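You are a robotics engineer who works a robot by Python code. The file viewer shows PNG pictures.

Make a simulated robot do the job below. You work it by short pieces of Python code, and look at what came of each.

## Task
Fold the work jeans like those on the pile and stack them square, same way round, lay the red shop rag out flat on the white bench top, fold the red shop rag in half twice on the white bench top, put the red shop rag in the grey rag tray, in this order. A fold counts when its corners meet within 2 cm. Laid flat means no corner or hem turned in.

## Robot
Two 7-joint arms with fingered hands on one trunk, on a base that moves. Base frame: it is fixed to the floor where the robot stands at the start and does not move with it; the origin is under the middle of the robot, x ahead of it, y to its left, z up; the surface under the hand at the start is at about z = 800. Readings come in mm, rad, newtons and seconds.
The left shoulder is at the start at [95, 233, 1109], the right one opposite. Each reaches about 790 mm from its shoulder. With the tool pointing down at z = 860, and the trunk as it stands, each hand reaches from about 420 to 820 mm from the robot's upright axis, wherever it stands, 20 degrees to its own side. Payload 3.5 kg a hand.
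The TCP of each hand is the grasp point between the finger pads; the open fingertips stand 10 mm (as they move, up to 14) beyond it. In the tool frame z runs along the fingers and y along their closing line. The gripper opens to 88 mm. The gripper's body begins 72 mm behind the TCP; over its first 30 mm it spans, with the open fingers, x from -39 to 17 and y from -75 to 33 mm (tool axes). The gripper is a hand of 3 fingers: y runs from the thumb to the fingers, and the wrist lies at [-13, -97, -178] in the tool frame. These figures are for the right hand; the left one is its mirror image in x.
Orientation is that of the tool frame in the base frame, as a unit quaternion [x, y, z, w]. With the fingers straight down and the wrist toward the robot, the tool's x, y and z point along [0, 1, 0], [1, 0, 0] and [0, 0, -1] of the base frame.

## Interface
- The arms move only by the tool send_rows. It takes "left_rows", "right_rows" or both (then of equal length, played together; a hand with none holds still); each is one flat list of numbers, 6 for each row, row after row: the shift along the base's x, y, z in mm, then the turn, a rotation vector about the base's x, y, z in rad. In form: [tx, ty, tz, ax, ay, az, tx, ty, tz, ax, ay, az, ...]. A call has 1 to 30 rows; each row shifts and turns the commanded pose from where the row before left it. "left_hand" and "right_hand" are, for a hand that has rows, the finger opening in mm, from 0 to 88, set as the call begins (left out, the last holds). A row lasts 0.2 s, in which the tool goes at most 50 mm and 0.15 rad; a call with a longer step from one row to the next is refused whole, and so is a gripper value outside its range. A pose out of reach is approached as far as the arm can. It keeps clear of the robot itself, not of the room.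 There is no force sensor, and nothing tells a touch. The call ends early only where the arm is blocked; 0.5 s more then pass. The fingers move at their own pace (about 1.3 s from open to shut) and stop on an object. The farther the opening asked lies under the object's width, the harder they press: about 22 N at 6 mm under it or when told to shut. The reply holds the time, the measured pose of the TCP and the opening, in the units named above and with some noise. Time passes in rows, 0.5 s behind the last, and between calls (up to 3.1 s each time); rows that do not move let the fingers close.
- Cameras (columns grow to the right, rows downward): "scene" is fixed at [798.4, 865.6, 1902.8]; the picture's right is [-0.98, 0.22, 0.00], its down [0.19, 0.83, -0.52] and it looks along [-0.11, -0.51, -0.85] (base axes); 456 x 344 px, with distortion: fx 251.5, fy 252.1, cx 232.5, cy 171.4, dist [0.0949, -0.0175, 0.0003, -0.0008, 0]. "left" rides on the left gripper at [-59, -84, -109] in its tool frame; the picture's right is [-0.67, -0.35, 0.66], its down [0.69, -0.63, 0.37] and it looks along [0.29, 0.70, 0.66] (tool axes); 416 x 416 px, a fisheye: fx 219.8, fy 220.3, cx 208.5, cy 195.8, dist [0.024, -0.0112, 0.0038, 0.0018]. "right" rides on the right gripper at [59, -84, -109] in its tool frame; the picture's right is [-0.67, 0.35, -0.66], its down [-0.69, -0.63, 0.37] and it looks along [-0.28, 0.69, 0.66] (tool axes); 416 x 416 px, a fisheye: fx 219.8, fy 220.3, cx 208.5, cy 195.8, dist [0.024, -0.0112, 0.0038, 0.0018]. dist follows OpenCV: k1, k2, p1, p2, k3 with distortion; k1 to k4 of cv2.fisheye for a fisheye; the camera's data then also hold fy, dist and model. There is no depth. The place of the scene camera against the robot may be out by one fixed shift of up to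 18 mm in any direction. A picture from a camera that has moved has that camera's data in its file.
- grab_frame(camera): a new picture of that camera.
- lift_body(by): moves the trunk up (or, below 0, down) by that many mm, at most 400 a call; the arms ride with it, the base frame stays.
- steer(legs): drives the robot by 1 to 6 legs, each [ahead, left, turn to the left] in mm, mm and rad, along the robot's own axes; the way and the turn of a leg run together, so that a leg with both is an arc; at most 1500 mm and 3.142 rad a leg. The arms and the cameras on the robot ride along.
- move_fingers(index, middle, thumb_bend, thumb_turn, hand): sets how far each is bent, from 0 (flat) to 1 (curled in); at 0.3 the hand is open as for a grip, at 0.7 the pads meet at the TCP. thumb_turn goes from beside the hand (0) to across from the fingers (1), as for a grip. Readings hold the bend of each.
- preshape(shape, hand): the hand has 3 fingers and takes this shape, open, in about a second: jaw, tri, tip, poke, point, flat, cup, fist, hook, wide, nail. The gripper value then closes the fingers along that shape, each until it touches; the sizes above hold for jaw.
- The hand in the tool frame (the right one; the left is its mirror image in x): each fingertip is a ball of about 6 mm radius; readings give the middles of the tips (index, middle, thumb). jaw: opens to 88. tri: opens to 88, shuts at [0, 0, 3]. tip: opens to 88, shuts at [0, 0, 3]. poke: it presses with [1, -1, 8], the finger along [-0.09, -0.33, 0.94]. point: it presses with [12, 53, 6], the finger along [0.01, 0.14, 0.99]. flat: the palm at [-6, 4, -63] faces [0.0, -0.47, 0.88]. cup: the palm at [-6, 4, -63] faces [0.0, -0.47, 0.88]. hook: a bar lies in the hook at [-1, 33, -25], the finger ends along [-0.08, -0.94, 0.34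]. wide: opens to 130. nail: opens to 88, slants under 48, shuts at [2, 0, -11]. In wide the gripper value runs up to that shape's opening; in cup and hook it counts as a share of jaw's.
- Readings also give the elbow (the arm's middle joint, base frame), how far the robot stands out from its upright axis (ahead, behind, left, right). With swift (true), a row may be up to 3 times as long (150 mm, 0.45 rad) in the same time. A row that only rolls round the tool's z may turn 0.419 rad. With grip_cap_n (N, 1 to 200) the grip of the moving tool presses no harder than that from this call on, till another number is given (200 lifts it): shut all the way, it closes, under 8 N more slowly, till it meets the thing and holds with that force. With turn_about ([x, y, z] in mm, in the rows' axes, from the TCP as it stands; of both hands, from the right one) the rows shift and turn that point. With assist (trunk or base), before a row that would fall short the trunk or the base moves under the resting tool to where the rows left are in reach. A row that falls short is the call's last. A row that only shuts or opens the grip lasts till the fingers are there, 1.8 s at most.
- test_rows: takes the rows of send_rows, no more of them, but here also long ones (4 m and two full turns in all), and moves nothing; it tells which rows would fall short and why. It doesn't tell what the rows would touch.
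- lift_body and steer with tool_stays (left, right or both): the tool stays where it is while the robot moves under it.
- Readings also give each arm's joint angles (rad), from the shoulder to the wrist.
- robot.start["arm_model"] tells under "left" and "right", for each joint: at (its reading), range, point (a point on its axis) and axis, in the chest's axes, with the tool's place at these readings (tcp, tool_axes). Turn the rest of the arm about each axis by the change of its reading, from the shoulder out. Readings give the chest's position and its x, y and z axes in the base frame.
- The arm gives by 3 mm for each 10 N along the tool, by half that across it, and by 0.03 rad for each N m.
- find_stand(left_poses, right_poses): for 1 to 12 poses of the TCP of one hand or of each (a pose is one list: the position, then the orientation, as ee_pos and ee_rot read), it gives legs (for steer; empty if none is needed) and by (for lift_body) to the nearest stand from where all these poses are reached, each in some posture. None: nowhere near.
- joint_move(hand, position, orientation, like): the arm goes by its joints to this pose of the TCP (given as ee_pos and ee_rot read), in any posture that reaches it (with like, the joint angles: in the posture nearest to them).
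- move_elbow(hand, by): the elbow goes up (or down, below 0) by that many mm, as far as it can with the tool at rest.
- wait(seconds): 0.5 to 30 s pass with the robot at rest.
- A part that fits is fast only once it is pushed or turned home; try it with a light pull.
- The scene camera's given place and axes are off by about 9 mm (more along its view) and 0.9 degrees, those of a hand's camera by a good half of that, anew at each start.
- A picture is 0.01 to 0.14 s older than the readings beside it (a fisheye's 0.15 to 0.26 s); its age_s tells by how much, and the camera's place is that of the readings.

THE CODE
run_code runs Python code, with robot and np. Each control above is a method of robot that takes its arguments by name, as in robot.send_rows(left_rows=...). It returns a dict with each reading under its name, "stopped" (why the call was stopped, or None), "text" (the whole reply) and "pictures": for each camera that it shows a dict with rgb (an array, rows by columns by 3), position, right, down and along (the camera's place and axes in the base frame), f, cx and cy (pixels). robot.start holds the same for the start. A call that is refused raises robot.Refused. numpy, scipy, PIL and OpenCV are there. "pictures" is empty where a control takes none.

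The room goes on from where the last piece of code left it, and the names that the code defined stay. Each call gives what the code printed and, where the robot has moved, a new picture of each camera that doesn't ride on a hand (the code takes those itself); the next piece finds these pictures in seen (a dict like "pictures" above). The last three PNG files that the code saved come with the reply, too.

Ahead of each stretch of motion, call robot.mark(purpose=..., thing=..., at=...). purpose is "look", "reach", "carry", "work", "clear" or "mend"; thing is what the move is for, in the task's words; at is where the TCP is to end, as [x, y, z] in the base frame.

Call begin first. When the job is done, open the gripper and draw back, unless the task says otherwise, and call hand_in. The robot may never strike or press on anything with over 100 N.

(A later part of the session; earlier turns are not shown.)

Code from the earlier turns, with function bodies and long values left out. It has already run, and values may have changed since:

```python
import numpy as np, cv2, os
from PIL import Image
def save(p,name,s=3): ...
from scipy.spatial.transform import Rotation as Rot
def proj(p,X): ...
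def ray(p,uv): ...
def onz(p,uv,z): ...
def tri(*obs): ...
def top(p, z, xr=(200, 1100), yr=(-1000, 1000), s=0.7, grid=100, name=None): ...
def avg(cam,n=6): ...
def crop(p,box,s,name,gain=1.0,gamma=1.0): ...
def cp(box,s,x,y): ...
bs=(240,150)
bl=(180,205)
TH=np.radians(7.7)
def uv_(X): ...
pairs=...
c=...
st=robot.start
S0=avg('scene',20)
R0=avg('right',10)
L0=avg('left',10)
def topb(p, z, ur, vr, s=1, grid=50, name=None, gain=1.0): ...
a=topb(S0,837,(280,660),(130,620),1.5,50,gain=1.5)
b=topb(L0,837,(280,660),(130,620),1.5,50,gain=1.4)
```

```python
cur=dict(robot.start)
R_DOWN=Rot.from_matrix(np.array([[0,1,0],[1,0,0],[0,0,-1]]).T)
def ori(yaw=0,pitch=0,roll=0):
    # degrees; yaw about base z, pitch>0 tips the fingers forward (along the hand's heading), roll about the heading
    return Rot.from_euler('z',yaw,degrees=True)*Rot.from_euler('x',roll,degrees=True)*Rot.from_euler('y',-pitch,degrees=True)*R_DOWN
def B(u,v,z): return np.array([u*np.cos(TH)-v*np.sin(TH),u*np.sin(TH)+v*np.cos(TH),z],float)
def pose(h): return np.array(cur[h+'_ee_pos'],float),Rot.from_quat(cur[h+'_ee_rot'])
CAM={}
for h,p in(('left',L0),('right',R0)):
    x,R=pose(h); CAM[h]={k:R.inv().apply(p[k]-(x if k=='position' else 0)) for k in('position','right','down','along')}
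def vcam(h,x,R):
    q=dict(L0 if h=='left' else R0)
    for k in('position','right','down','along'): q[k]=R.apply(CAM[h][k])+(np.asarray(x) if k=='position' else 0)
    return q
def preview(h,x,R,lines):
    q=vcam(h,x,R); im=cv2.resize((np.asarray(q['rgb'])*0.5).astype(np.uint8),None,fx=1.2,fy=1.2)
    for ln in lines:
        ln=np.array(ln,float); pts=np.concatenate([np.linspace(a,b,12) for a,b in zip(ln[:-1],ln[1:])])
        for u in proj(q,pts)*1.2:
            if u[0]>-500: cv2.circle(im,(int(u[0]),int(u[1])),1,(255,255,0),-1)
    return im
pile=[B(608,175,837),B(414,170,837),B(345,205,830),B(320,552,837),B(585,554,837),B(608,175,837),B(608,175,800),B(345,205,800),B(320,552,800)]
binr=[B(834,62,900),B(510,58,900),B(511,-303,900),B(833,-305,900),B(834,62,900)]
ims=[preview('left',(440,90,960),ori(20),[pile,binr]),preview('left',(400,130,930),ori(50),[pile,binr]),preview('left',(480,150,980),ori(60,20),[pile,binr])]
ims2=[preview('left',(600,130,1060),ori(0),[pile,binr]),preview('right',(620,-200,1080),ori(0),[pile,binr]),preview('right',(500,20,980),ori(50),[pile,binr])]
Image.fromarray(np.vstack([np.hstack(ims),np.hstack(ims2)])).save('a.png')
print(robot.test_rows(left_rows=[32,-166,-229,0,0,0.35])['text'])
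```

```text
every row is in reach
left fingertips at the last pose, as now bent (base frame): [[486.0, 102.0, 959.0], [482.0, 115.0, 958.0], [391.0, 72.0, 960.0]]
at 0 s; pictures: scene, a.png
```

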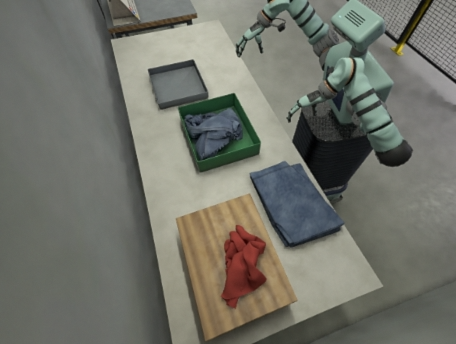

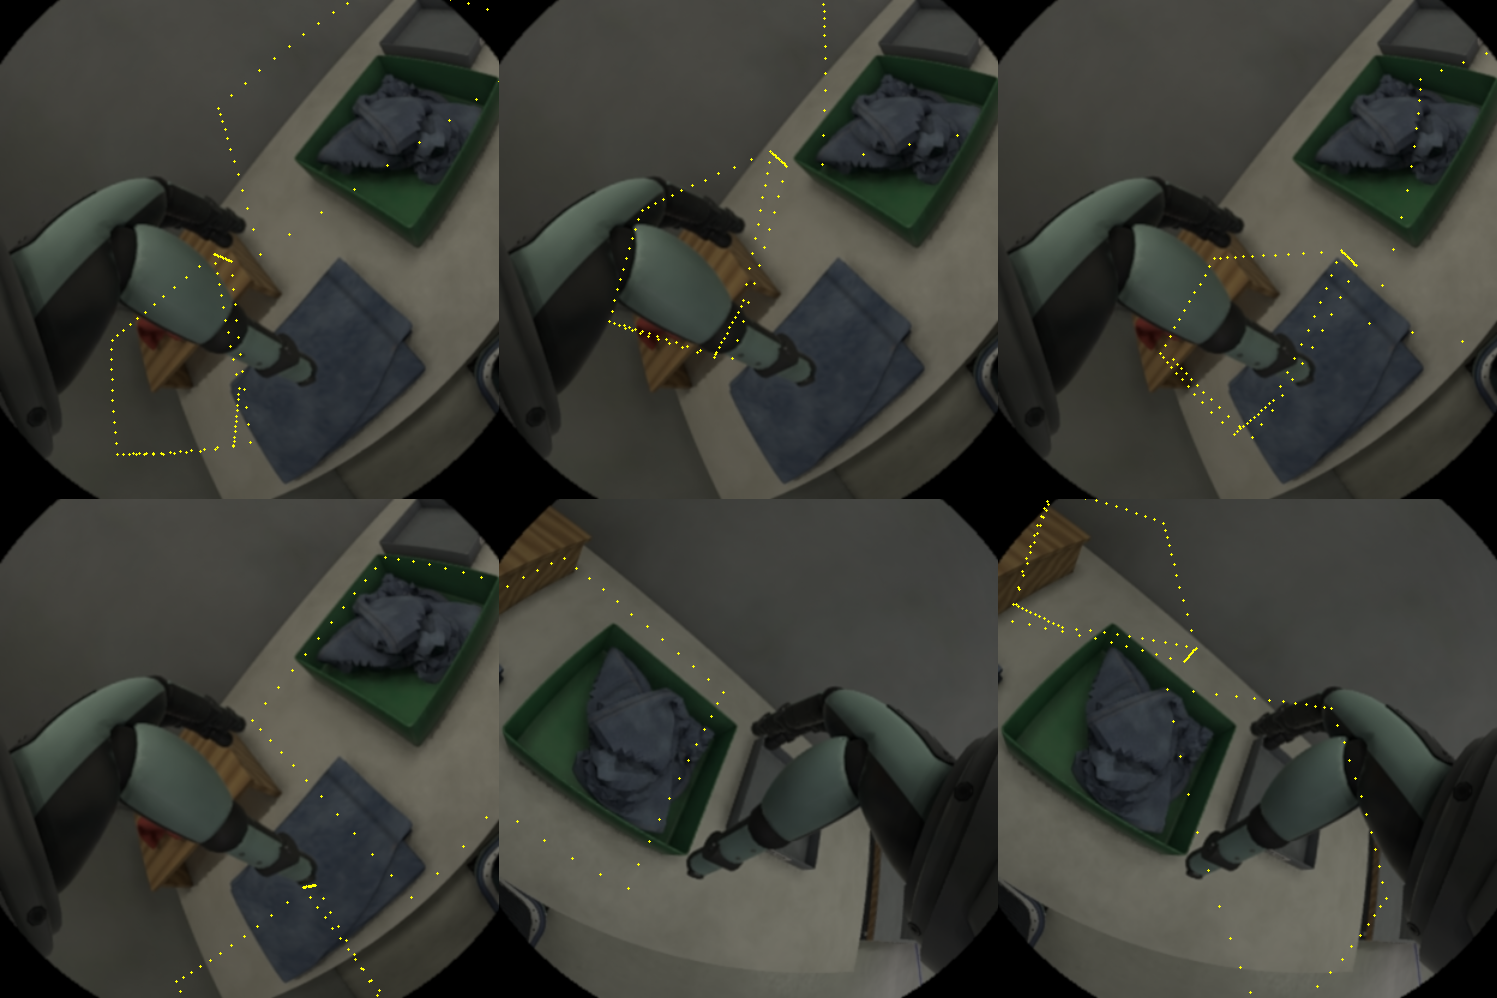

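```python
from scipy.interpolate import PchipInterpolator
from scipy.spatial.transform import Slerp
CMD={h:pose(h) for h in('left','right')}
def upd(res,sync=False,quiet=False):
    for k,v in res.items():
        if k not in('pictures','text'): cur[k]=v
    if sync or res.get('stopped'):
        for h in CMD: CMD[h]=pose(h)
    if res.get('stopped'): print('STOPPED',res['stopped'])
    return res
def status():
    for h in('left','right'):
        x,R=pose(h); print(h,x,'bench',uv_(x),'w',cur[h+'_gripper_width'],'err',(x-CMD[h][0]).round(1),round((R*CMD[h][1].inv()).magnitude(),3),'elbow',cur[h+'_elbow'],'q',np.round(cur[h+'_joint angles'],2))
    print('t',cur['t'],'base',cur['robot x, y, heading'],'trunk',cur['trunk travel left (down, up)'],'chest',cur['chest position'])
def plan(W,step=40,astep=0.13,start=None,ease=True,n=None):
    # W: {hand:[(pos,rot|None),...]} equal lengths; returns {hand:rows}
    start=start or CMD; K={}
    for h,w in W.items():
        ps=[np.array(start[h][0],float)];rs=[start[h][1]]
        for p,r in w: ps.append(ps[-1] if p is None else np.array(p,float)); rs.append(rs[-1] if r is None else r)
        K[h]=(np.array(ps),Rot.concatenate(rs))
    m=len(next(iter(W.values())))
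    d=np.array([max(max(np.linalg.norm(K[h][0][i+1]-K[h][0][i])/step,(K[h][1][i+1]*K[h][1][i].inv()).magnitude()/astep) for h in K) for i in range(m)]); d=np.maximum(d,1e-3)
    s=np.r_[0,np.cumsum(d)]; N=n or max(1,int(np.ceil(s[-1]+(1.0 if ease and s[-1]>2 else 0))))
    while True:
        wts=np.ones(N)
        if ease and N>=4: wts[0]=0.55;wts[-1]=0.45
        t=np.r_[0,np.cumsum(wts)]/wts.sum()*s[-1]; t[-1]=s[-1]; out={};ok=True
        for h,(ps,rs) in K.items():
            X=PchipInterpolator(s,ps)(t) if m>1 else ps[0]+np.outer(t/s[-1],ps[1]-ps[0]); Q=Slerp(s,rs)(t)
            rows=np.hstack([np.diff(X,axis=0),(Q[1:]*Q[:-1].inv()).as_rotvec()]); out[h]=rows
            if np.linalg.norm(rows[:,:3],axis=1).max()>49.5 or np.linalg.norm(rows[:,3:],axis=1).max()>0.148: ok=False
        if ok: return out
        N+=1
def test(W,**k):
    rows=plan(W,**k); N=len(next(iter(rows.values())))
    if N>30:
        f=int(np.ceil(N/30))
        for h in rows:
            r=rows[h]; o=[]
            for i in range(0,N,f):
                q=Rot.identity()
                for a in r[i:i+f,3:]: q=Rot.from_rotvec(a)*q
                o.append(np.r_[r[i:i+f,:3].sum(0),q.as_rotvec()])
            rows[h]=np.array(o)
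    t=robot.test_rows(**{h+'_rows':[float(x) for x in r.ravel()] for h,r in rows.items()})['text']; print(N,'rows:',t); return t
def send(rows,grip=None,**kw):
    N=len(next(iter(rows.values())))
    for i in range(0,N,30):
        a={h+'_rows':[float(x) for x in r[i:i+30].ravel()] for h,r in rows.items()}
        if grip and i==0: a.update({h+'_hand':g for h,g in grip.items()})
        res=robot.send_rows(**a,**kw)
        for h,r in rows.items():
            x,R=CMD[h]
            for q in r[i:i+30]: x=x+q[:3]; R=Rot.from_rotvec(q[3:])*R
            CMD[h]=(x,R)
        upd(res)
        bad=[h for h in rows if np.linalg.norm(pose(h)[0]-CMD[h][0])>15]
        if res.get('stopped') or bad:
            print(res['text'])
            for h in rows: CMD[h]=pose(h)
            return False
    return True
def move(W,grip=None,step=40,astep=0.13,n=None,ease=True,**kw): return send(plan(W,step,astep,n=n,ease=ease),grip,**kw)
def mark(p,t,at): robot.mark(purpose=p,thing=t,at=[float(x) for x in at])
W={'left':[((400,225,905),ori(42,28))],'right':[((640,-190,1050),ori(5,0))]}
t=test(W)
Image.fromarray(np.hstack([preview(h,*W[h][0],[pile,binr]) for h in W])).save('a.png')
```

```text
9 rows: left hand would fall short: row 4, 5, 6, 7, 8, 9 (row 4: joint 4, 6 at its end (1 is at the shoulder); short by 22.0 mm and 0.07 rad; the last pose is in reach with the trunk moved by 50.0 mm; with assist the robot looks for a place from which the rows are in reach)
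left fingertips at the last pose, as now bent (base frame): [[435.0, 250.0, 927.0], [426.0, 262.0, 927.0], [366.0, 195.0, 882.0]]
right fingertips at the last pose, as now bent (base frame): [[686.0, -181.0, 1050.0], [688.0, -195.0, 1049.0], [588.0, -195.0, 1052.0]]
at 0 s; pictures: scene, a.png
```

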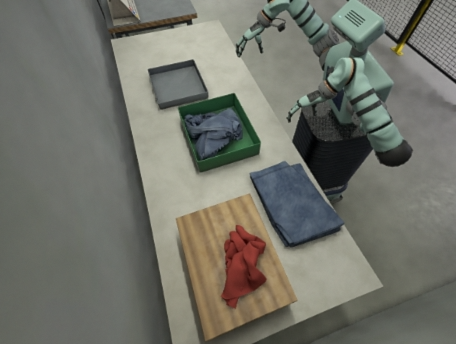

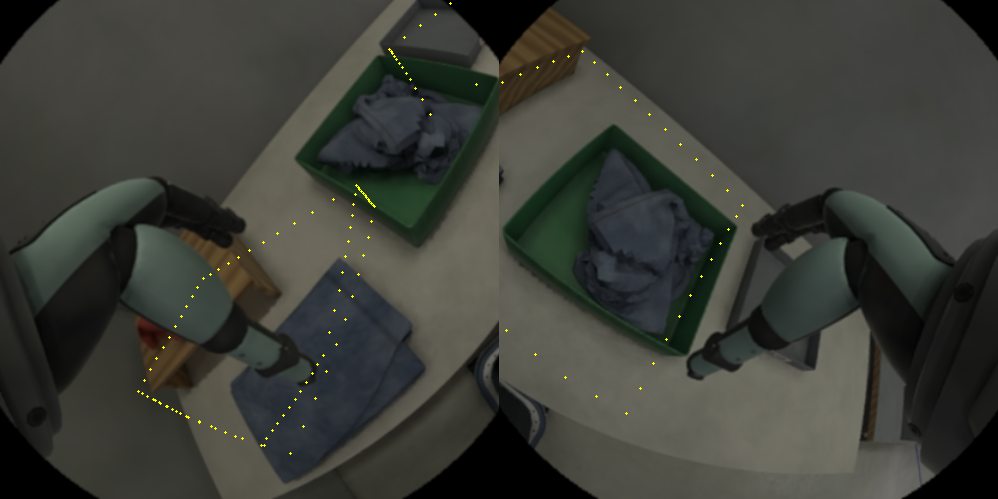

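```python
AM=robot.start['arm_model']
def chest(): return np.array(cur['chest position']),np.array(cur['chest axes']).T
def fk(h,q,ch=None,full=False):
    m=AM[h]; R=np.eye(3);t=np.zeros(3);pts=[];axs=[]
    for i in range(7):
        a=np.array(m['axis'][i]);p=np.array(m['point'][i]);pts.append(R@p+t);axs.append(R@a)
        Ri=Rot.from_rotvec(a/np.linalg.norm(a)*(q[i]-m['at'][i])).as_matrix()
        t=R@(p-Ri@p)+t;R=R@Ri
    x=R@np.array(m['tcp'])+t;Rt=R@np.array(m['tool_axes']).T
    c,C=ch or chest()
    if full: return c+C@x,C@Rt,np.array(pts)@C.T+c,np.array(axs)@C.T
    return c+C@x,C@Rt
for h in('left','right'):
    o=fk(h,cur[h+'_joint angles'],full=True);print(o[0],o[1].round(2),o[2].round(0),o[3].round(2),sep='\n')
for c in[((470,260,905),ori(30,25)),((480,240,905),ori(20,25)),((480,240,910),ori(10,10)),((520,240,900),ori(35,30)),((470,200,905),ori(0,30))]:
    test({'left':[c]})
```

```text
[ 404.06633994  254.84935268 1190.91312613]
[[ 0.  1.  0.]
 [ 1. -0. -0.]
 [-0.  0. -1.]]
[[  71.  172. 1088.]
 [  95.  232. 1109.]
 [ 122.  314. 1136.]
 [ 202.  491. 1222.]
 [ 246.  430. 1281.]
 [ 307.  268. 1369.]
 [ 340.  268. 1325.]]
[[-0.06 -0.96 -0.29]
 [-0.13 -0.28  0.95]
 [-0.3  -0.9  -0.31]
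 [ 0.78 -0.05 -0.63]
 [-0.31  0.84 -0.45]
 [-0.98  0.17 -0.11]
 [-0.6   0.    0.8 ]]
[ 511.51989004 -107.290632   1221.17652213]
[[ 0.  1.  0.]
 [ 1. -0.  0.]
 [ 0.  0. -1.]]
[[  71. -174. 1088.]
 [  91. -231. 1118.]
 [ 146. -277. 1172.]
 [ 288. -361. 1307.]
 [ 341. -293. 1349.]
 [ 414. -120. 1399.]
 [ 447. -120. 1355.]]
[[ 0.06 -0.96  0.29]
 [ 0.6  -0.2  -0.78]
 [ 0.61 -0.51  0.6 ]
 [-0.67  0.07  0.74]
 [ 0.38  0.89  0.26]
 [-0.03  0.76 -0.65]
 [ 0.6  -0.   -0.8 ]]
9 rows: left hand would fall short: row 6, 7, 8, 9 (row 6: joint 4, 6 at its end (1 is at the shoulder); short by 37.0 mm and 0.087 rad; another posture of the arm reaches the last pose; with assist the robot looks for a place from which the rows are in reach)
left fingertips at the last pose, as now bent (base frame): [[510.0, 278.0, 925.0], [505.0, 291.0, 925.0], [430.0, 237.0, 884.0]]
9 rows: left hand would fall short: row 6, 7 (row 6: joint 4, 6 at its end (1 is at the shoulder); short by 25.0 mm and 0.052 rad; another posture of the arm reaches the last pose; with assist the robot looks for a place from which the rows are in reach)
left fingertips at the last pose, as now bent (base frame): [[523.0, 250.0, 925.0], [519.0, 264.0, 925.0], [436.0, 224.0, 884.0]]
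9 rows: every row is in reach
left fingertips at the last pose, as now bent (base frame): [[527.0, 243.0, 918.0], [526.0, 257.0, 917.0], [430.0, 231.0, 901.0]]
9 rows: every row is in reach
left fingertips at the last pose, as now bent (base frame): [[557.0, 260.0, 924.0], [550.0, 273.0, 924.0], [483.0, 215.0, 875.0]]
9 rows: left hand would fall short: row 5, 6, 7, 8, 9 (row 5: joint 4 at its end (1 is at the shoulder); short by 34.0 mm and 0.052 rad; another posture of the arm reaches the last pose; with assist the robot looks for a place from which the rows are in reach)
left fingertips at the last pose, as now bent (base frame): [[512.0, 195.0, 929.0], [514.0, 209.0, 929.0], [426.0, 200.0, 880.0]]
at 0 s; pictures: scene
```

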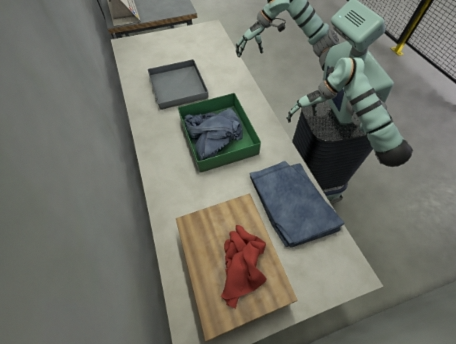

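```python
W={'left':[((515,245,915),ori(33,28))],'right':[((640,-190,1050),ori(5,0))]}
t=test(W)
if 'every row' in t:
    mark('look','work jeans on the pile',W['left'][0][0])
    move(W); status()
    L1=avg('left',6);R1=avg('right',6)
    crop(L1,(0,0,416,416),2.6,'a.png',1.3);crop(R1,(0,0,416,416),2.6,'b.png',1.3)
```

```text
9 rows: every row is in reach
left fingertips at the last pose, as now bent (base frame): [[553.0, 264.0, 938.0], [547.0, 277.0, 937.0], [477.0, 221.0, 892.0]]
right fingertips at the last pose, as now bent (base frame): [[686.0, -181.0, 1050.0], [688.0, -195.0, 1049.0], [588.0, -195.0, 1052.0]]
left [514.8 246.2 915.4] bench [543.1 175.  915.4] w 87.8 err [-0.2  1.2  0.4] 0.004 elbow [315.5, 439.8, 1081.2] q [ 1.39  1.14 -1.35  2.32  1.35 -2.53  2.96]
right [ 637.9 -190.1 1052.2] bench [ 606.7 -273.9 1052.2] w 87.3 err [-2.1 -0.1  2.2] 0.006 elbow [325.9, -401.9, 1203.5] q [ 1.95  1.14 -1.43  1.54 -2.09  1.37 -2.71]
t 2.5 base [3.6, -1.4, 0.002] trunk [-175.0, 280.0] chest [36.1, -0.2, 1094.7]
at 2 s; pictures: scene, a.png, b.png
```

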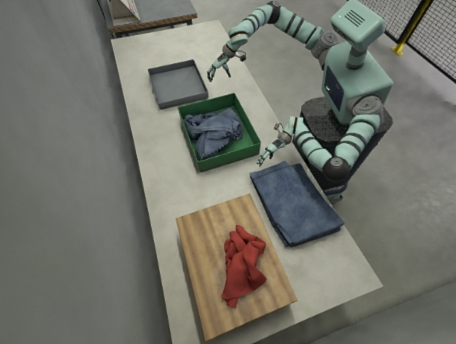

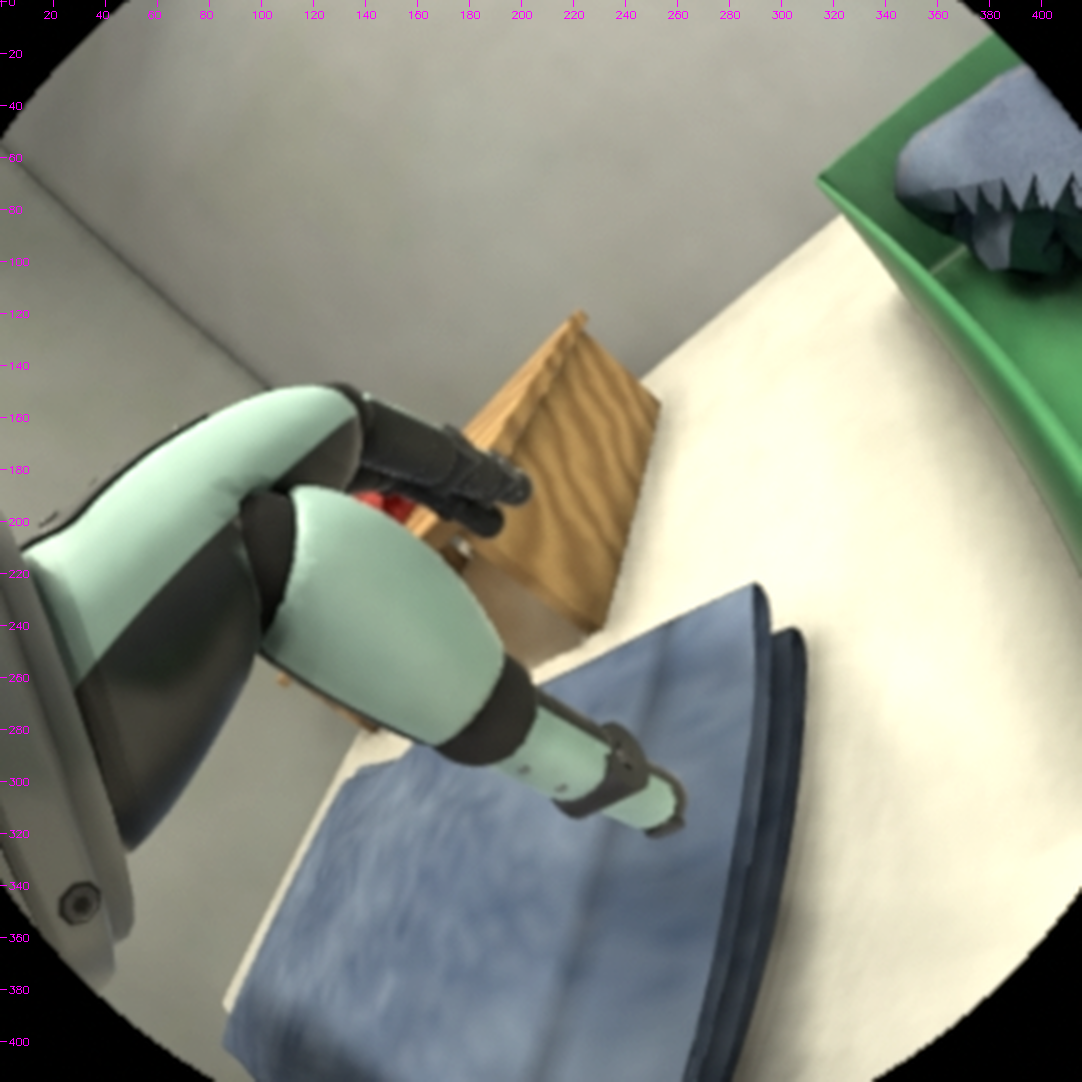

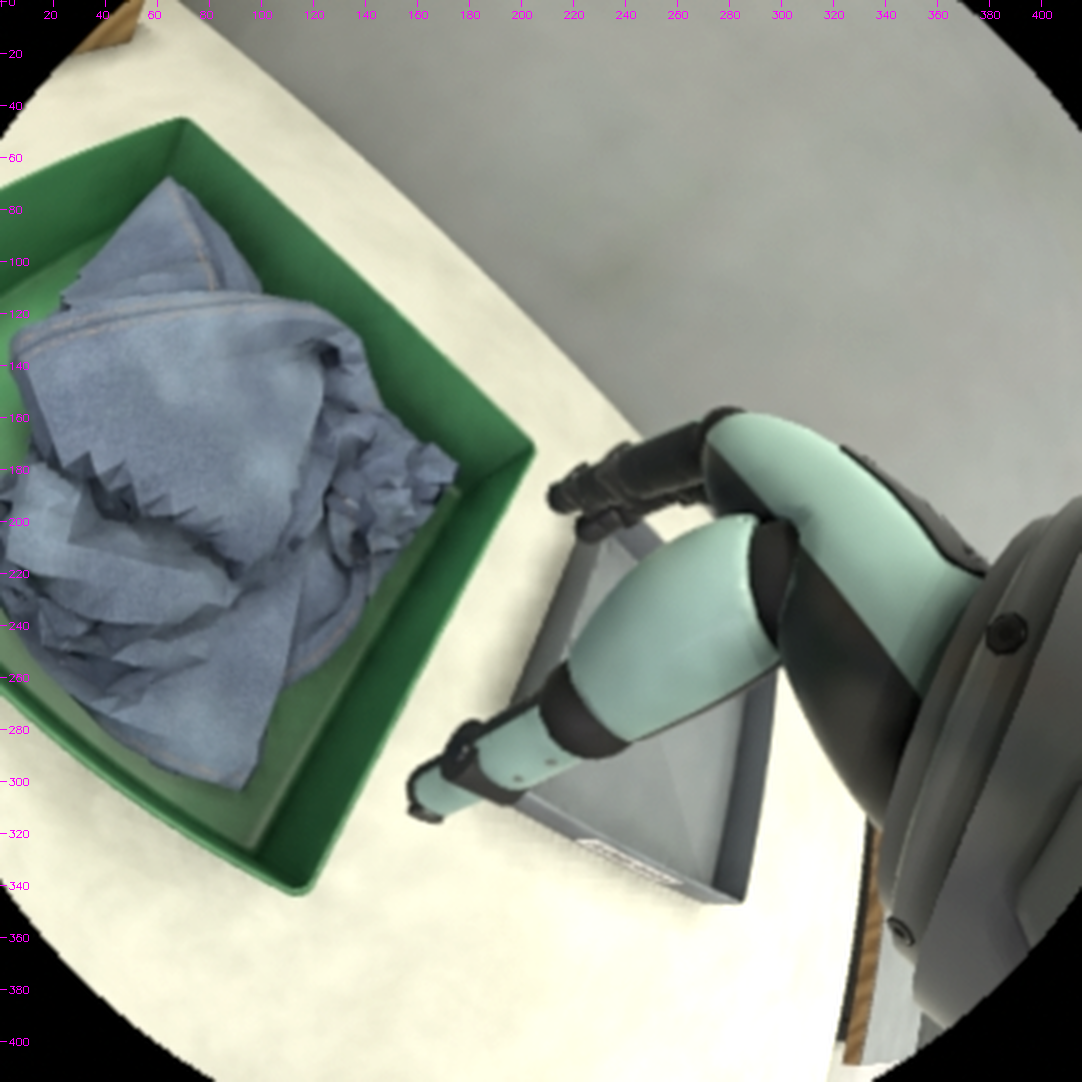

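```python
crop(L1,(230,215,330,416),5,'a.png',2.0,0.7)
crop(R1,(0,60,185,310),4.2,'b.png',1.6)
S1=avg('scene',10)
print(tri((L1,(290,224.5)),(L0,cp(bl,5,514,50))),uv_(tri((L1,(290,224.5)),(L0,cp(bl,5,514,50)))[0]))
for z in (800,810,820,830,840): print(z,uv_(onz(L1,(290,224.5),z)),uv_(onz(L1,(305,241),z)),uv_(onz(L1,(309,258),z)))
```

```text
(array([584.1, 252. , 836.3]), [1.0, 1.0]) [612.6 171.5 836.3]
800 [656.6 199.  800. ] [618.4 175.7 800. ] [592.9 170.4 800. ]
810 [644.8 191.3 810. ] [608.9 169.4 810. ] [584.8 164.4 810. ]
820 [633.1 183.7 820. ] [599.3 163.1 820. ] [576.8 158.4 820. ]
830 [621.3 176.  830. ] [589.8 156.8 830. ] [568.7 152.5 830. ]
840 [609.5 168.3 840. ] [580.2 150.5 840. ] [560.6 146.5 840. ]
at 2 s; pictures: a.png, b.png
```

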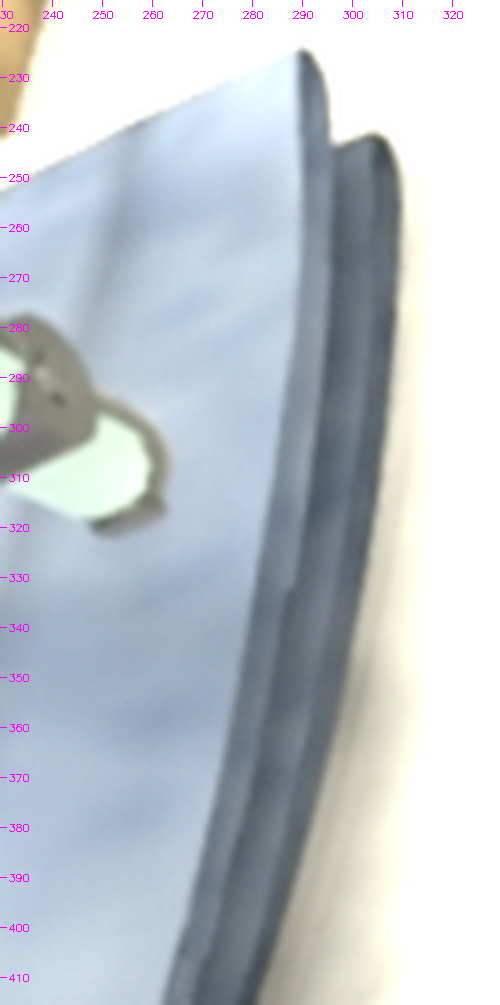

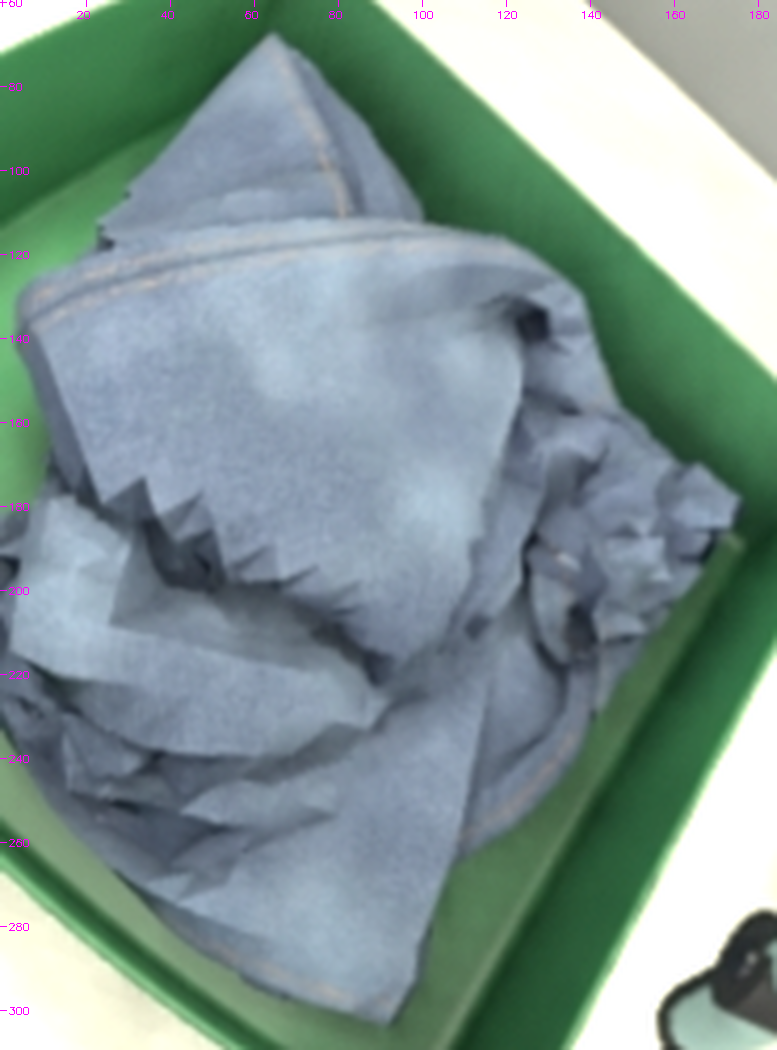

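```python
W={'left':[((550,200,985),ori(18,15)),((650,110,1030),ori(-5,0))]}
t=test(W)
if 'every row' in t:
    mark('reach','work jeans',W['left'][-1][0])
    move(W); status()
    L2=avg('left',6)
    crop(L2,(180,30,416,330),4,'a.png',1.5)
```

```text
8 rows: every row is in reach
left fingertips at the last pose, as now bent (base frame): [[697.0, 100.0, 1030.0], [699.0, 114.0, 1029.0], [599.0, 114.0, 1030.0]]
left [ 648.   111.4 1029.2] bench [ 657.1   23.6 1029.2] w 87.8 err [-2.   1.4 -0.8] 0.005 elbow [375.5, 343.7, 1127.7] q [ 1.67  0.82 -0.97  1.46  1.62 -1.74  1.4 ]
right [ 636.9 -190.8 1051.2] bench [ 605.6 -274.4 1051.2] w 87.3 err [-3.1 -0.8  1.2] 0.007 elbow [325.9, -405.0, 1206.5] q [ 1.95  1.14 -1.43  1.55 -2.09  1.37 -2.7 ]
t 5.1 base [3.6, -1.4, 0.002] trunk [-175.0, 280.0] chest [36.9, -0.3, 1094.2]
at 5 s; pictures: scene, a.png
```

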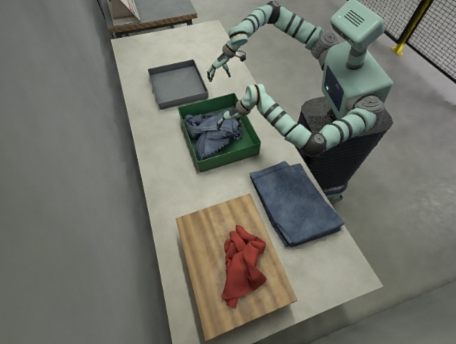

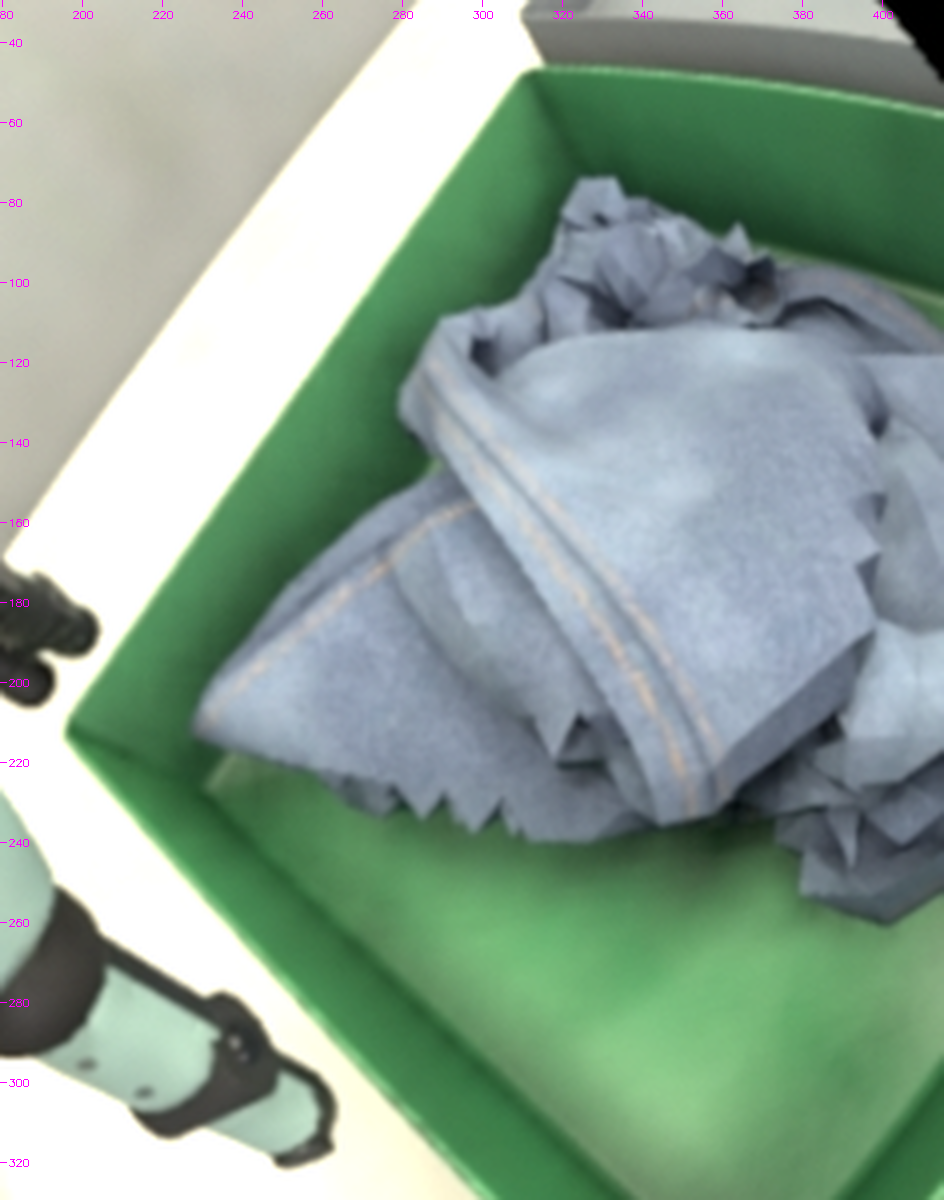

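```python
from scipy import ndimage as ndi
for nm,a,b in[('near corner',(352,232.5),(5.5,131)),('dimple',(300.5,117.5),(125.7,135.2)),('far-left',(228.5,210),(64.5,68))]:
    X,e=tri((L2,a),(R1,b));print(nm,X,e,uv_(X))
def sweep(ps,ur,vr,zs,s=0.5,win=9):
    best=None;C=[];I=[]
    for z in zs:
        ims=[topb(p,z,ur,vr,s,0).astype(np.float32) for p in ps]
        gs=[]
        for im in ims:
            g=im.mean(2); g=cv2.GaussianBlur(g,(0,0),0.8); g=g-cv2.GaussianBlur(g,(0,0),5); gs.append(g)
        c=0;n=0
        for i in range(len(ps)):
            for j in range(i):
                f=lambda a:cv2.GaussianBlur(a,(0,0),win/2)
                c=c+f(gs[i]*gs[j])/np.sqrt((f(gs[i]**2)+0.5)*(f(gs[j]**2)+0.5));n+=1
        C.append(c/n);I.append(ims[0])
    C=np.array(C);k=C.argmax(0);return np.array(zs)[k],C.max(0),np.take_along_axis(np.array(I),k[None,...,None],0)[0]
Z,Cf,I=sweep([R1,L2,R0,L0],(490,860),(-320,80),np.arange(800,930,3.),0.6,9)
zi=cv2.applyColorMap(np.clip((Z-800)*2,0,255).astype(np.uint8),cv2.COLORMAP_JET)[...,::-1].copy(); zi[Cf<0.25]=0
zi=cv2.resize(zi,None,fx=3,fy=3,interpolation=0)
for i in range(15,Z.shape[0],24):
    for j in range(15,Z.shape[1],24):
        if Cf[i,j]>0.25: cv2.putText(zi,str(int(Z[i,j])),(j*3-12,i*3+4),0,0.4,(255,255,255),1)
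Image.fromarray(np.hstack([topb(R1,870,(490,860),(-320,80),1.8,50,gain=1.5)[:zi.shape[0],:zi.shape[1]],zi[:666,:720]])).save('a.png')
```

```text
near corner [621.7  36.9 905.6] [4.6, 4.6] [621.  -46.7 905.6]
dimple [795.7 -52.  882.1] [0.4, 0.4] [ 781.6 -158.1  882.1]
far-left [792.3 137.1 872.2] [1.1, 1.1] [803.5  29.7 872.2]
at 5 s; pictures: a.png
```

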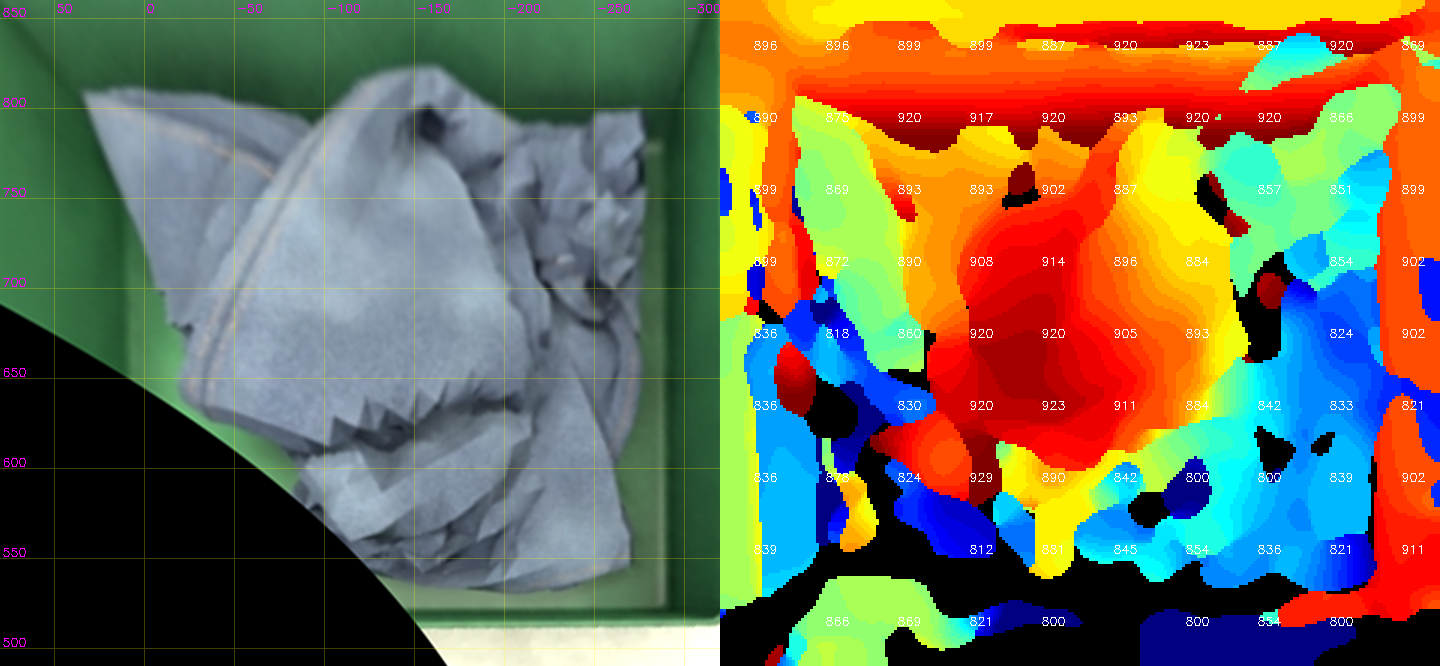

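```python
g=B(655,-72,884)
W={'left':[(g+[0,10,80],ori(-8,0)),(g,ori(-8,0))]}
t=test(W)
def shut(hs,w=0,**kw):
    if isinstance(hs,str): hs=[hs]
    send({h:np.zeros((1,6)) for h in hs},{h:w for h in hs},**kw)
if 'every row' in t:
    mark('reach','work jeans',g)
    move(W,step=35)
    shut('left'); status()
    La=avg('left',2);Ra=avg('right',2)
    Image.fromarray(cv2.resize(np.hstack([La['rgb'],Ra['rgb']]),None,fx=1.8,fy=1.8,interpolation=cv2.INTER_CUBIC)).save('a.png')
    print(cur['left_bend'],cur['left_fingertips'])
```

```text
6 rows: every row is in reach
left fingertips at the last pose, as now bent (base frame): [[705.0, 4.0, 884.0], [708.0, 18.0, 883.0], [608.0, 23.0, 884.0]]
left [656.7  13.5 886.9] bench [652.6 -74.6 886.9] w 55.9 err [-2.  -2.9  2.9] 0.007 elbow [388.7, 272.3, 1052.0] q [ 1.53  0.52 -1.09  1.29  1.26 -1.49  1.41]
right [ 636.8 -191.1 1051.3] bench [ 605.5 -274.7 1051.3] w 87.3 err [-3.2 -1.1  1.3] 0.007 elbow [326.1, -401.4, 1205.8] q [ 1.95  1.14 -1.43  1.55 -2.09  1.37 -2.7 ]
t 8.3 base [3.6, -1.4, 0.002] trunk [-175.0, 280.0] chest [36.9, -0.6, 1094.2]
[0.43, 0.45, 0.45, 0.99] [[-4.9, 35.2, 3.1], [8.8, 33.3, 2.5], [0.1, -34.4, 3.3]]
at 9 s; pictures: scene, a.png
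```

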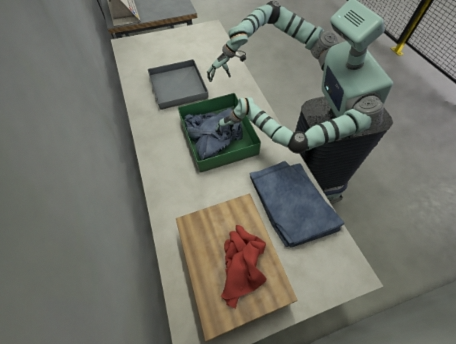

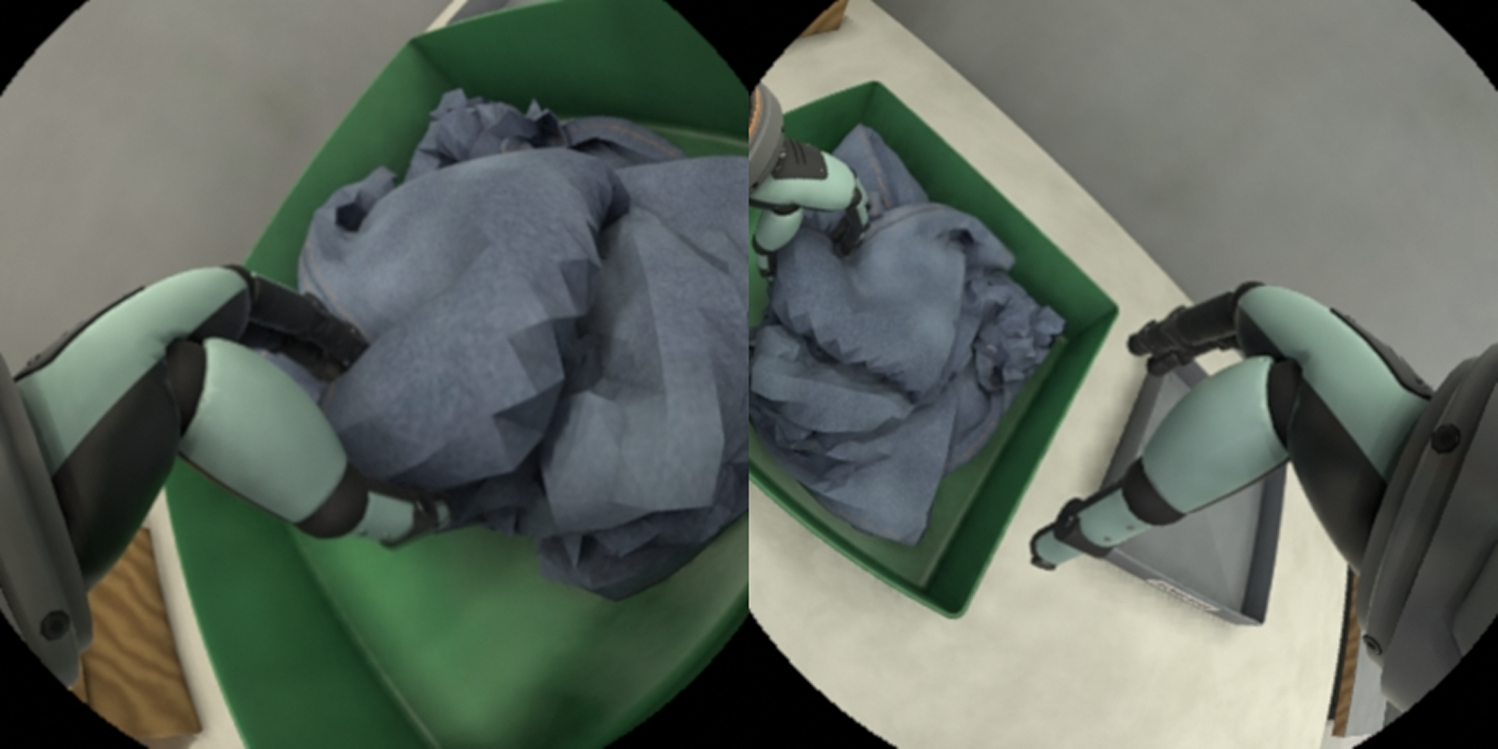

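```python
def both(name='a.png',n=2,s=1.8,gain=1.25):
    La=avg('left',n);Ra=avg('right',n)
    Image.fromarray(cv2.resize(np.clip(np.hstack([La['rgb'],Ra['rgb']])*gain,0,255).astype(np.uint8),None,fx=s,fy=s,interpolation=cv2.INTER_CUBIC)).save(name)
    return La,Ra
res=upd(robot.wait(seconds=0.5)); print(res['text'])
La,Ra=both()
```

```text
t: 11.9
left_ee_pos: [656.6, 13.4, 886.8]
left_ee_rot: [0.753, 0.658, 0.001, -0.001]
left_gripper_width: 0.0
left_shape: jaw
left_bend: [0.69, 0.71, 0.63, 1.0]
left_fingertips: [[-4.7, 6.5, 4.4], [9.0, 1.6, 4.9], [0.8, -15.2, 3.0]]
left_joint angles: [1.529, 0.517, -1.093, 1.288, 1.265, -1.492, 1.408]
left_elbow: [388.7, 272.3, 1052.0]
right_ee_pos: [636.8, -191.2, 1051.3]
right_ee_rot: [0.677, 0.736, 0.001, -0.003]
right_gripper_width: 87.3
right_shape: jaw
right_bend: [0.3, 0.3, 0.3, 0.97]
right_fingertips: [[5.6, 48.5, 0.7], [-8.8, 50.1, 3.3], [0.0, -49.9, 1.2]]
right_joint angles: [1.946, 1.14, -1.431, 1.546, -2.093, 1.372, -2.705]
right_elbow: [326.1, -401.4, 1205.8]
trunk travel left (down, up): [-175.0, 280.0]
robot x, y, heading: [3.6, -1.4, 0.002]
stands out: [703.0, 230.0, 341.0, 476.0]
chest position: [36.9, -0.7, 1094.2]
chest axes: [[0.9778, 0.0002, -0.2094], [0.0, 1.0, 0.0007], [0.2094, -0.0007, 0.9778]]
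at 12 s; pictures: scene, a.png
```

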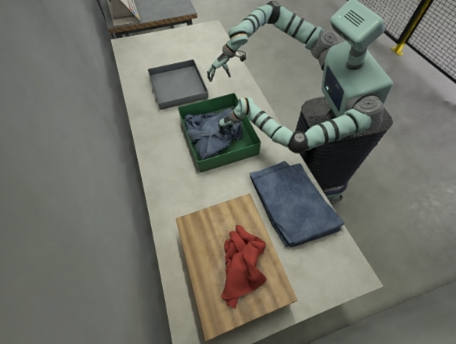

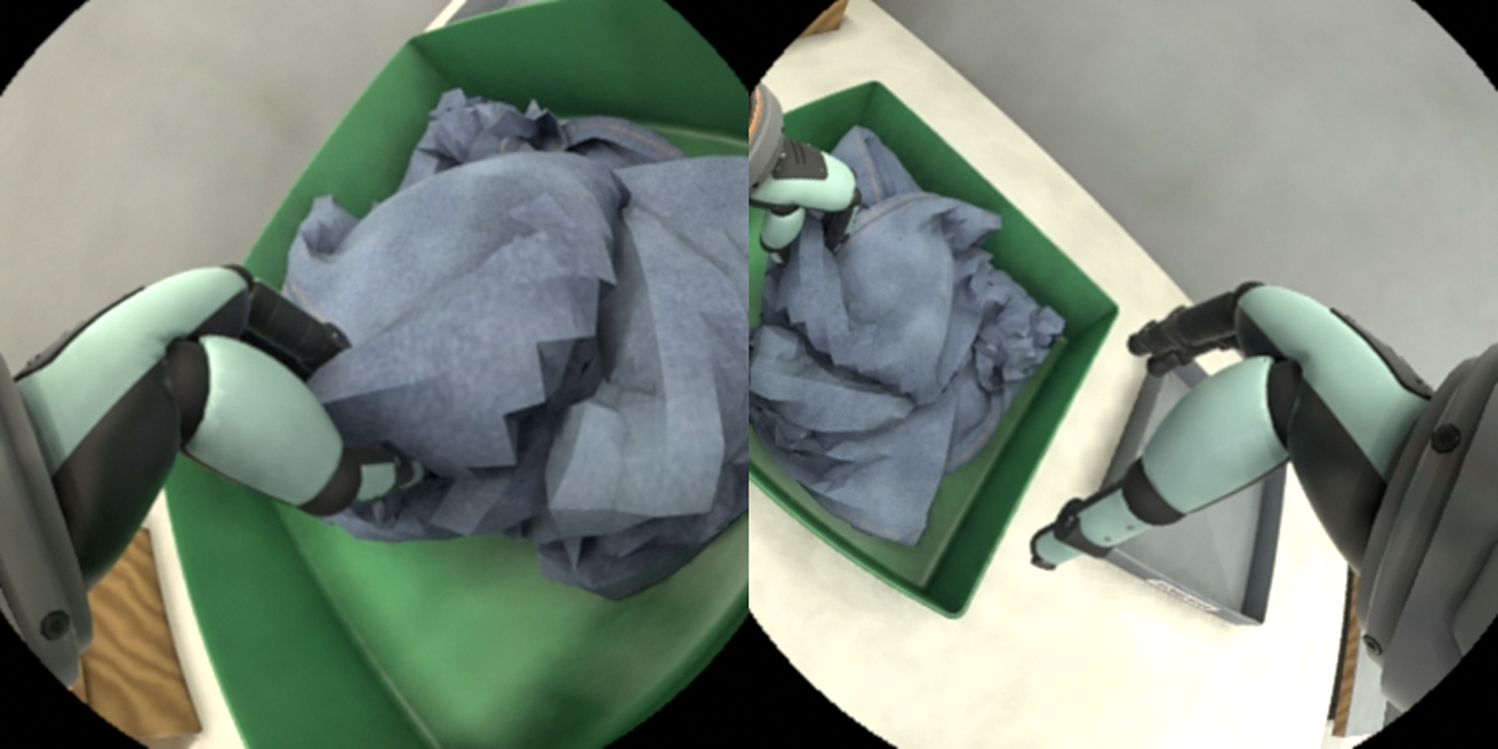

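```python
def shut(hs,w=0,n=6,**kw):
    if isinstance(hs,str): hs=[hs]
    send({h:np.zeros((n,6)) for h in hs},{h:w for h in hs},**kw)
W={'left':[((657,10,1050),ori(-8,10)),((655,0,1380),ori(-12,45))]}
t=test(W)
if 'every row' in t:
    mark('carry','work jeans',W['left'][-1][0])
    move(W,step=35); status(); print(cur['left_bend'],cur['left_fingertips'])
    La,Ra=both(); S=avg('scene',4); crop(S,(130,30,330,200),5,'b.png',1.4)
```

```text
14 rows: every row is in reach
left fingertips at the last pose, as now bent (base frame): [[660.0, -7.0, 1383.0], [660.0, 7.0, 1380.0], [645.0, 2.0, 1368.0]]
left [ 654.6   -0.  1381.5] bench [ 648.7  -87.7 1381.5] w 0.0 err [-0.4 -0.   1.5] 0.004 elbow [360.0, 247.9, 1255.5] q [ 2.16  0.62 -0.8   1.15  1.15 -1.47  1.19]
right [ 637.  -191.2 1051.1] bench [ 605.6 -274.8 1051.1] w 87.3 err [-3.  -1.2  1.1] 0.007 elbow [326.1, -401.4, 1205.8] q [ 1.94  1.14 -1.43  1.55 -2.09  1.37 -2.7 ]
t 16.3 base [3.6, -1.4, 0.002] trunk [-175.0, 280.0] chest [38.3, -0.6, 1095.8]
[0.68, 0.7, 0.63, 1.0] [[-5.5, 5.3, 3.8], [10.6, 1.8, 6.4], [0.9, -15.0, 2.5]]
at 19 s; pictures: scene, a.png, b.png
```

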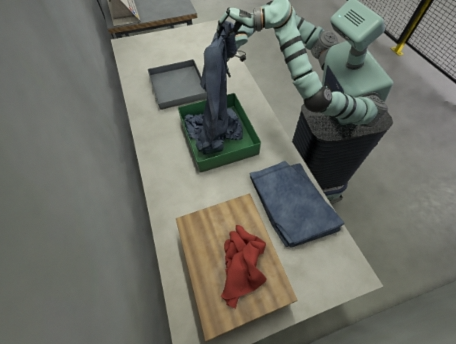

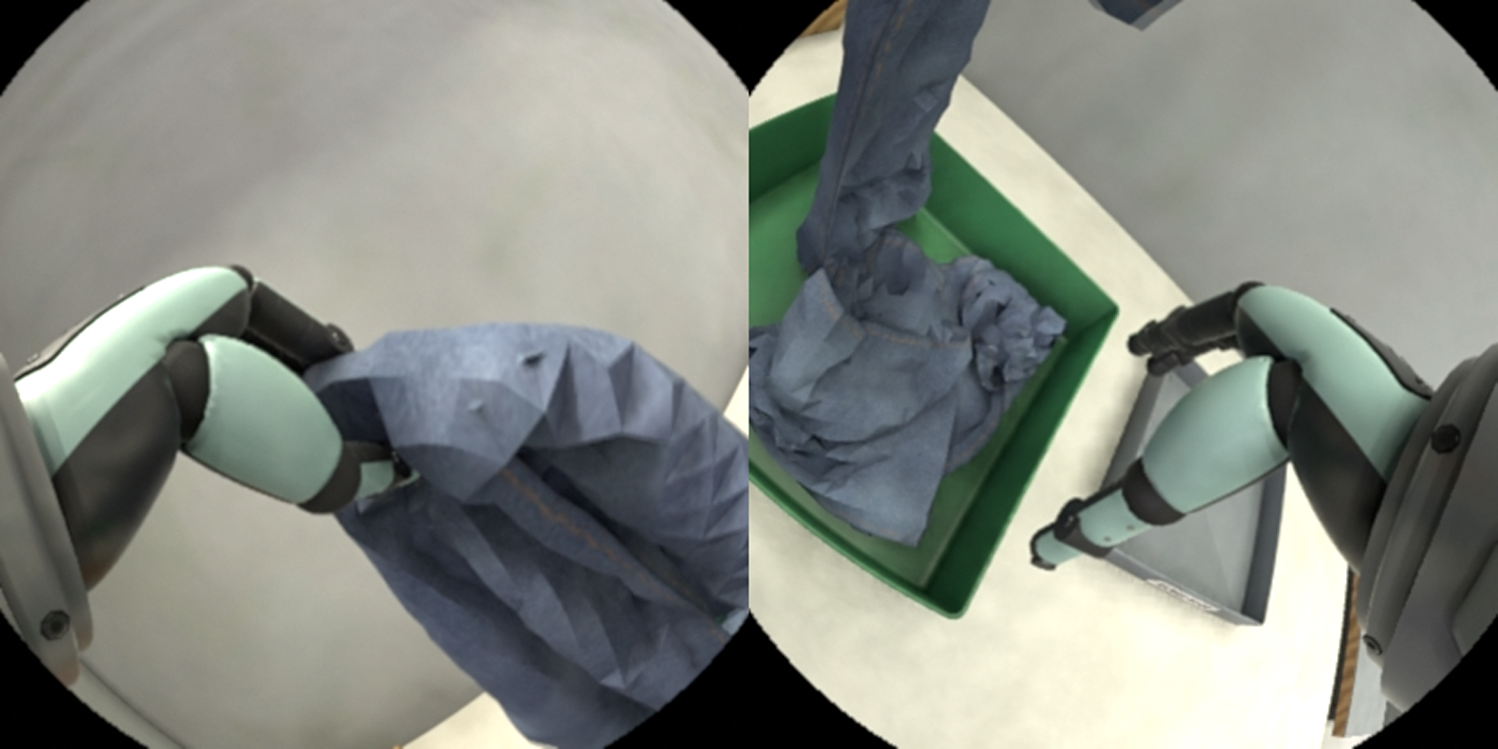

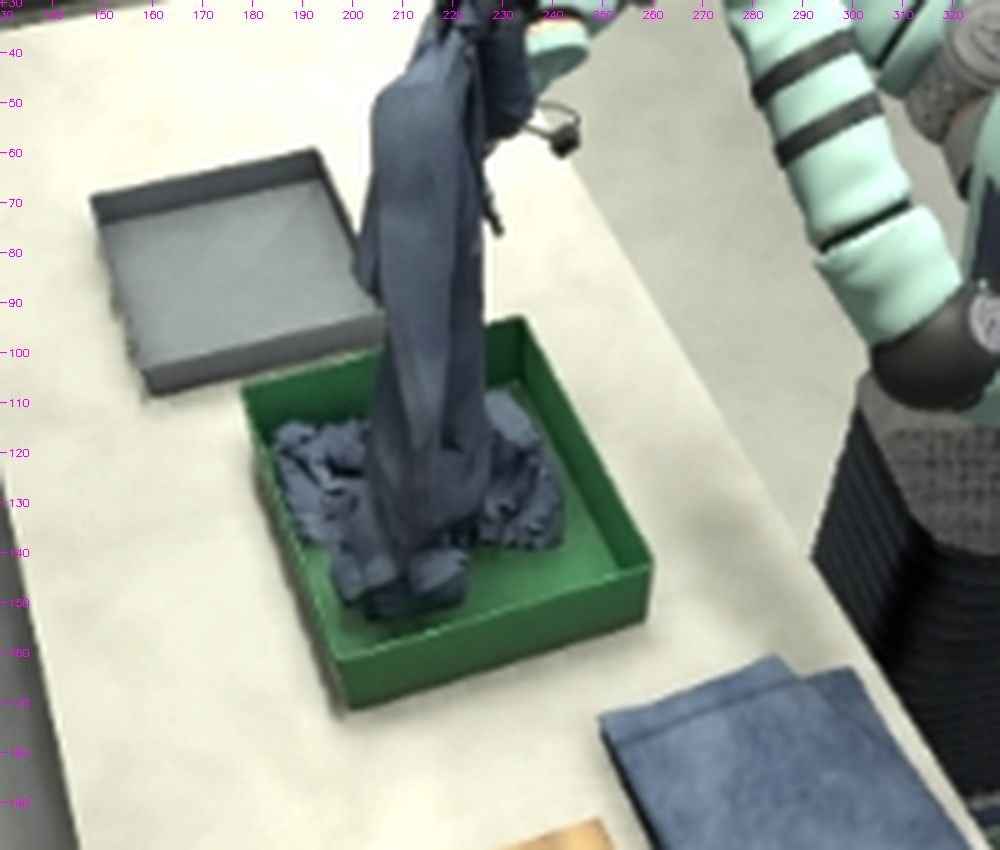

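```python
R3=avg('right',8);S3=avg('scene',8);L3=avg('left',3)
crop(R3,(0,70,190,320),4.2,'a.png',1.8)
crop(S3,(170,0,280,170),6,'b.png',2.0)
Z,Cf,I=sweep([R3,S3],(490,860),(-320,80),np.arange(800,930,3.),0.6,9)
Image.fromarray(np.hstack([topb(R3,860,(490,860),(-320,80),1.8,50,gain=1.7),topb(S3,860,(490,860),(-320,80),1.8,50,gain=2)])).save('c.png')
```

```text
at 19 s; pictures: a.png, b.png, c.png
```

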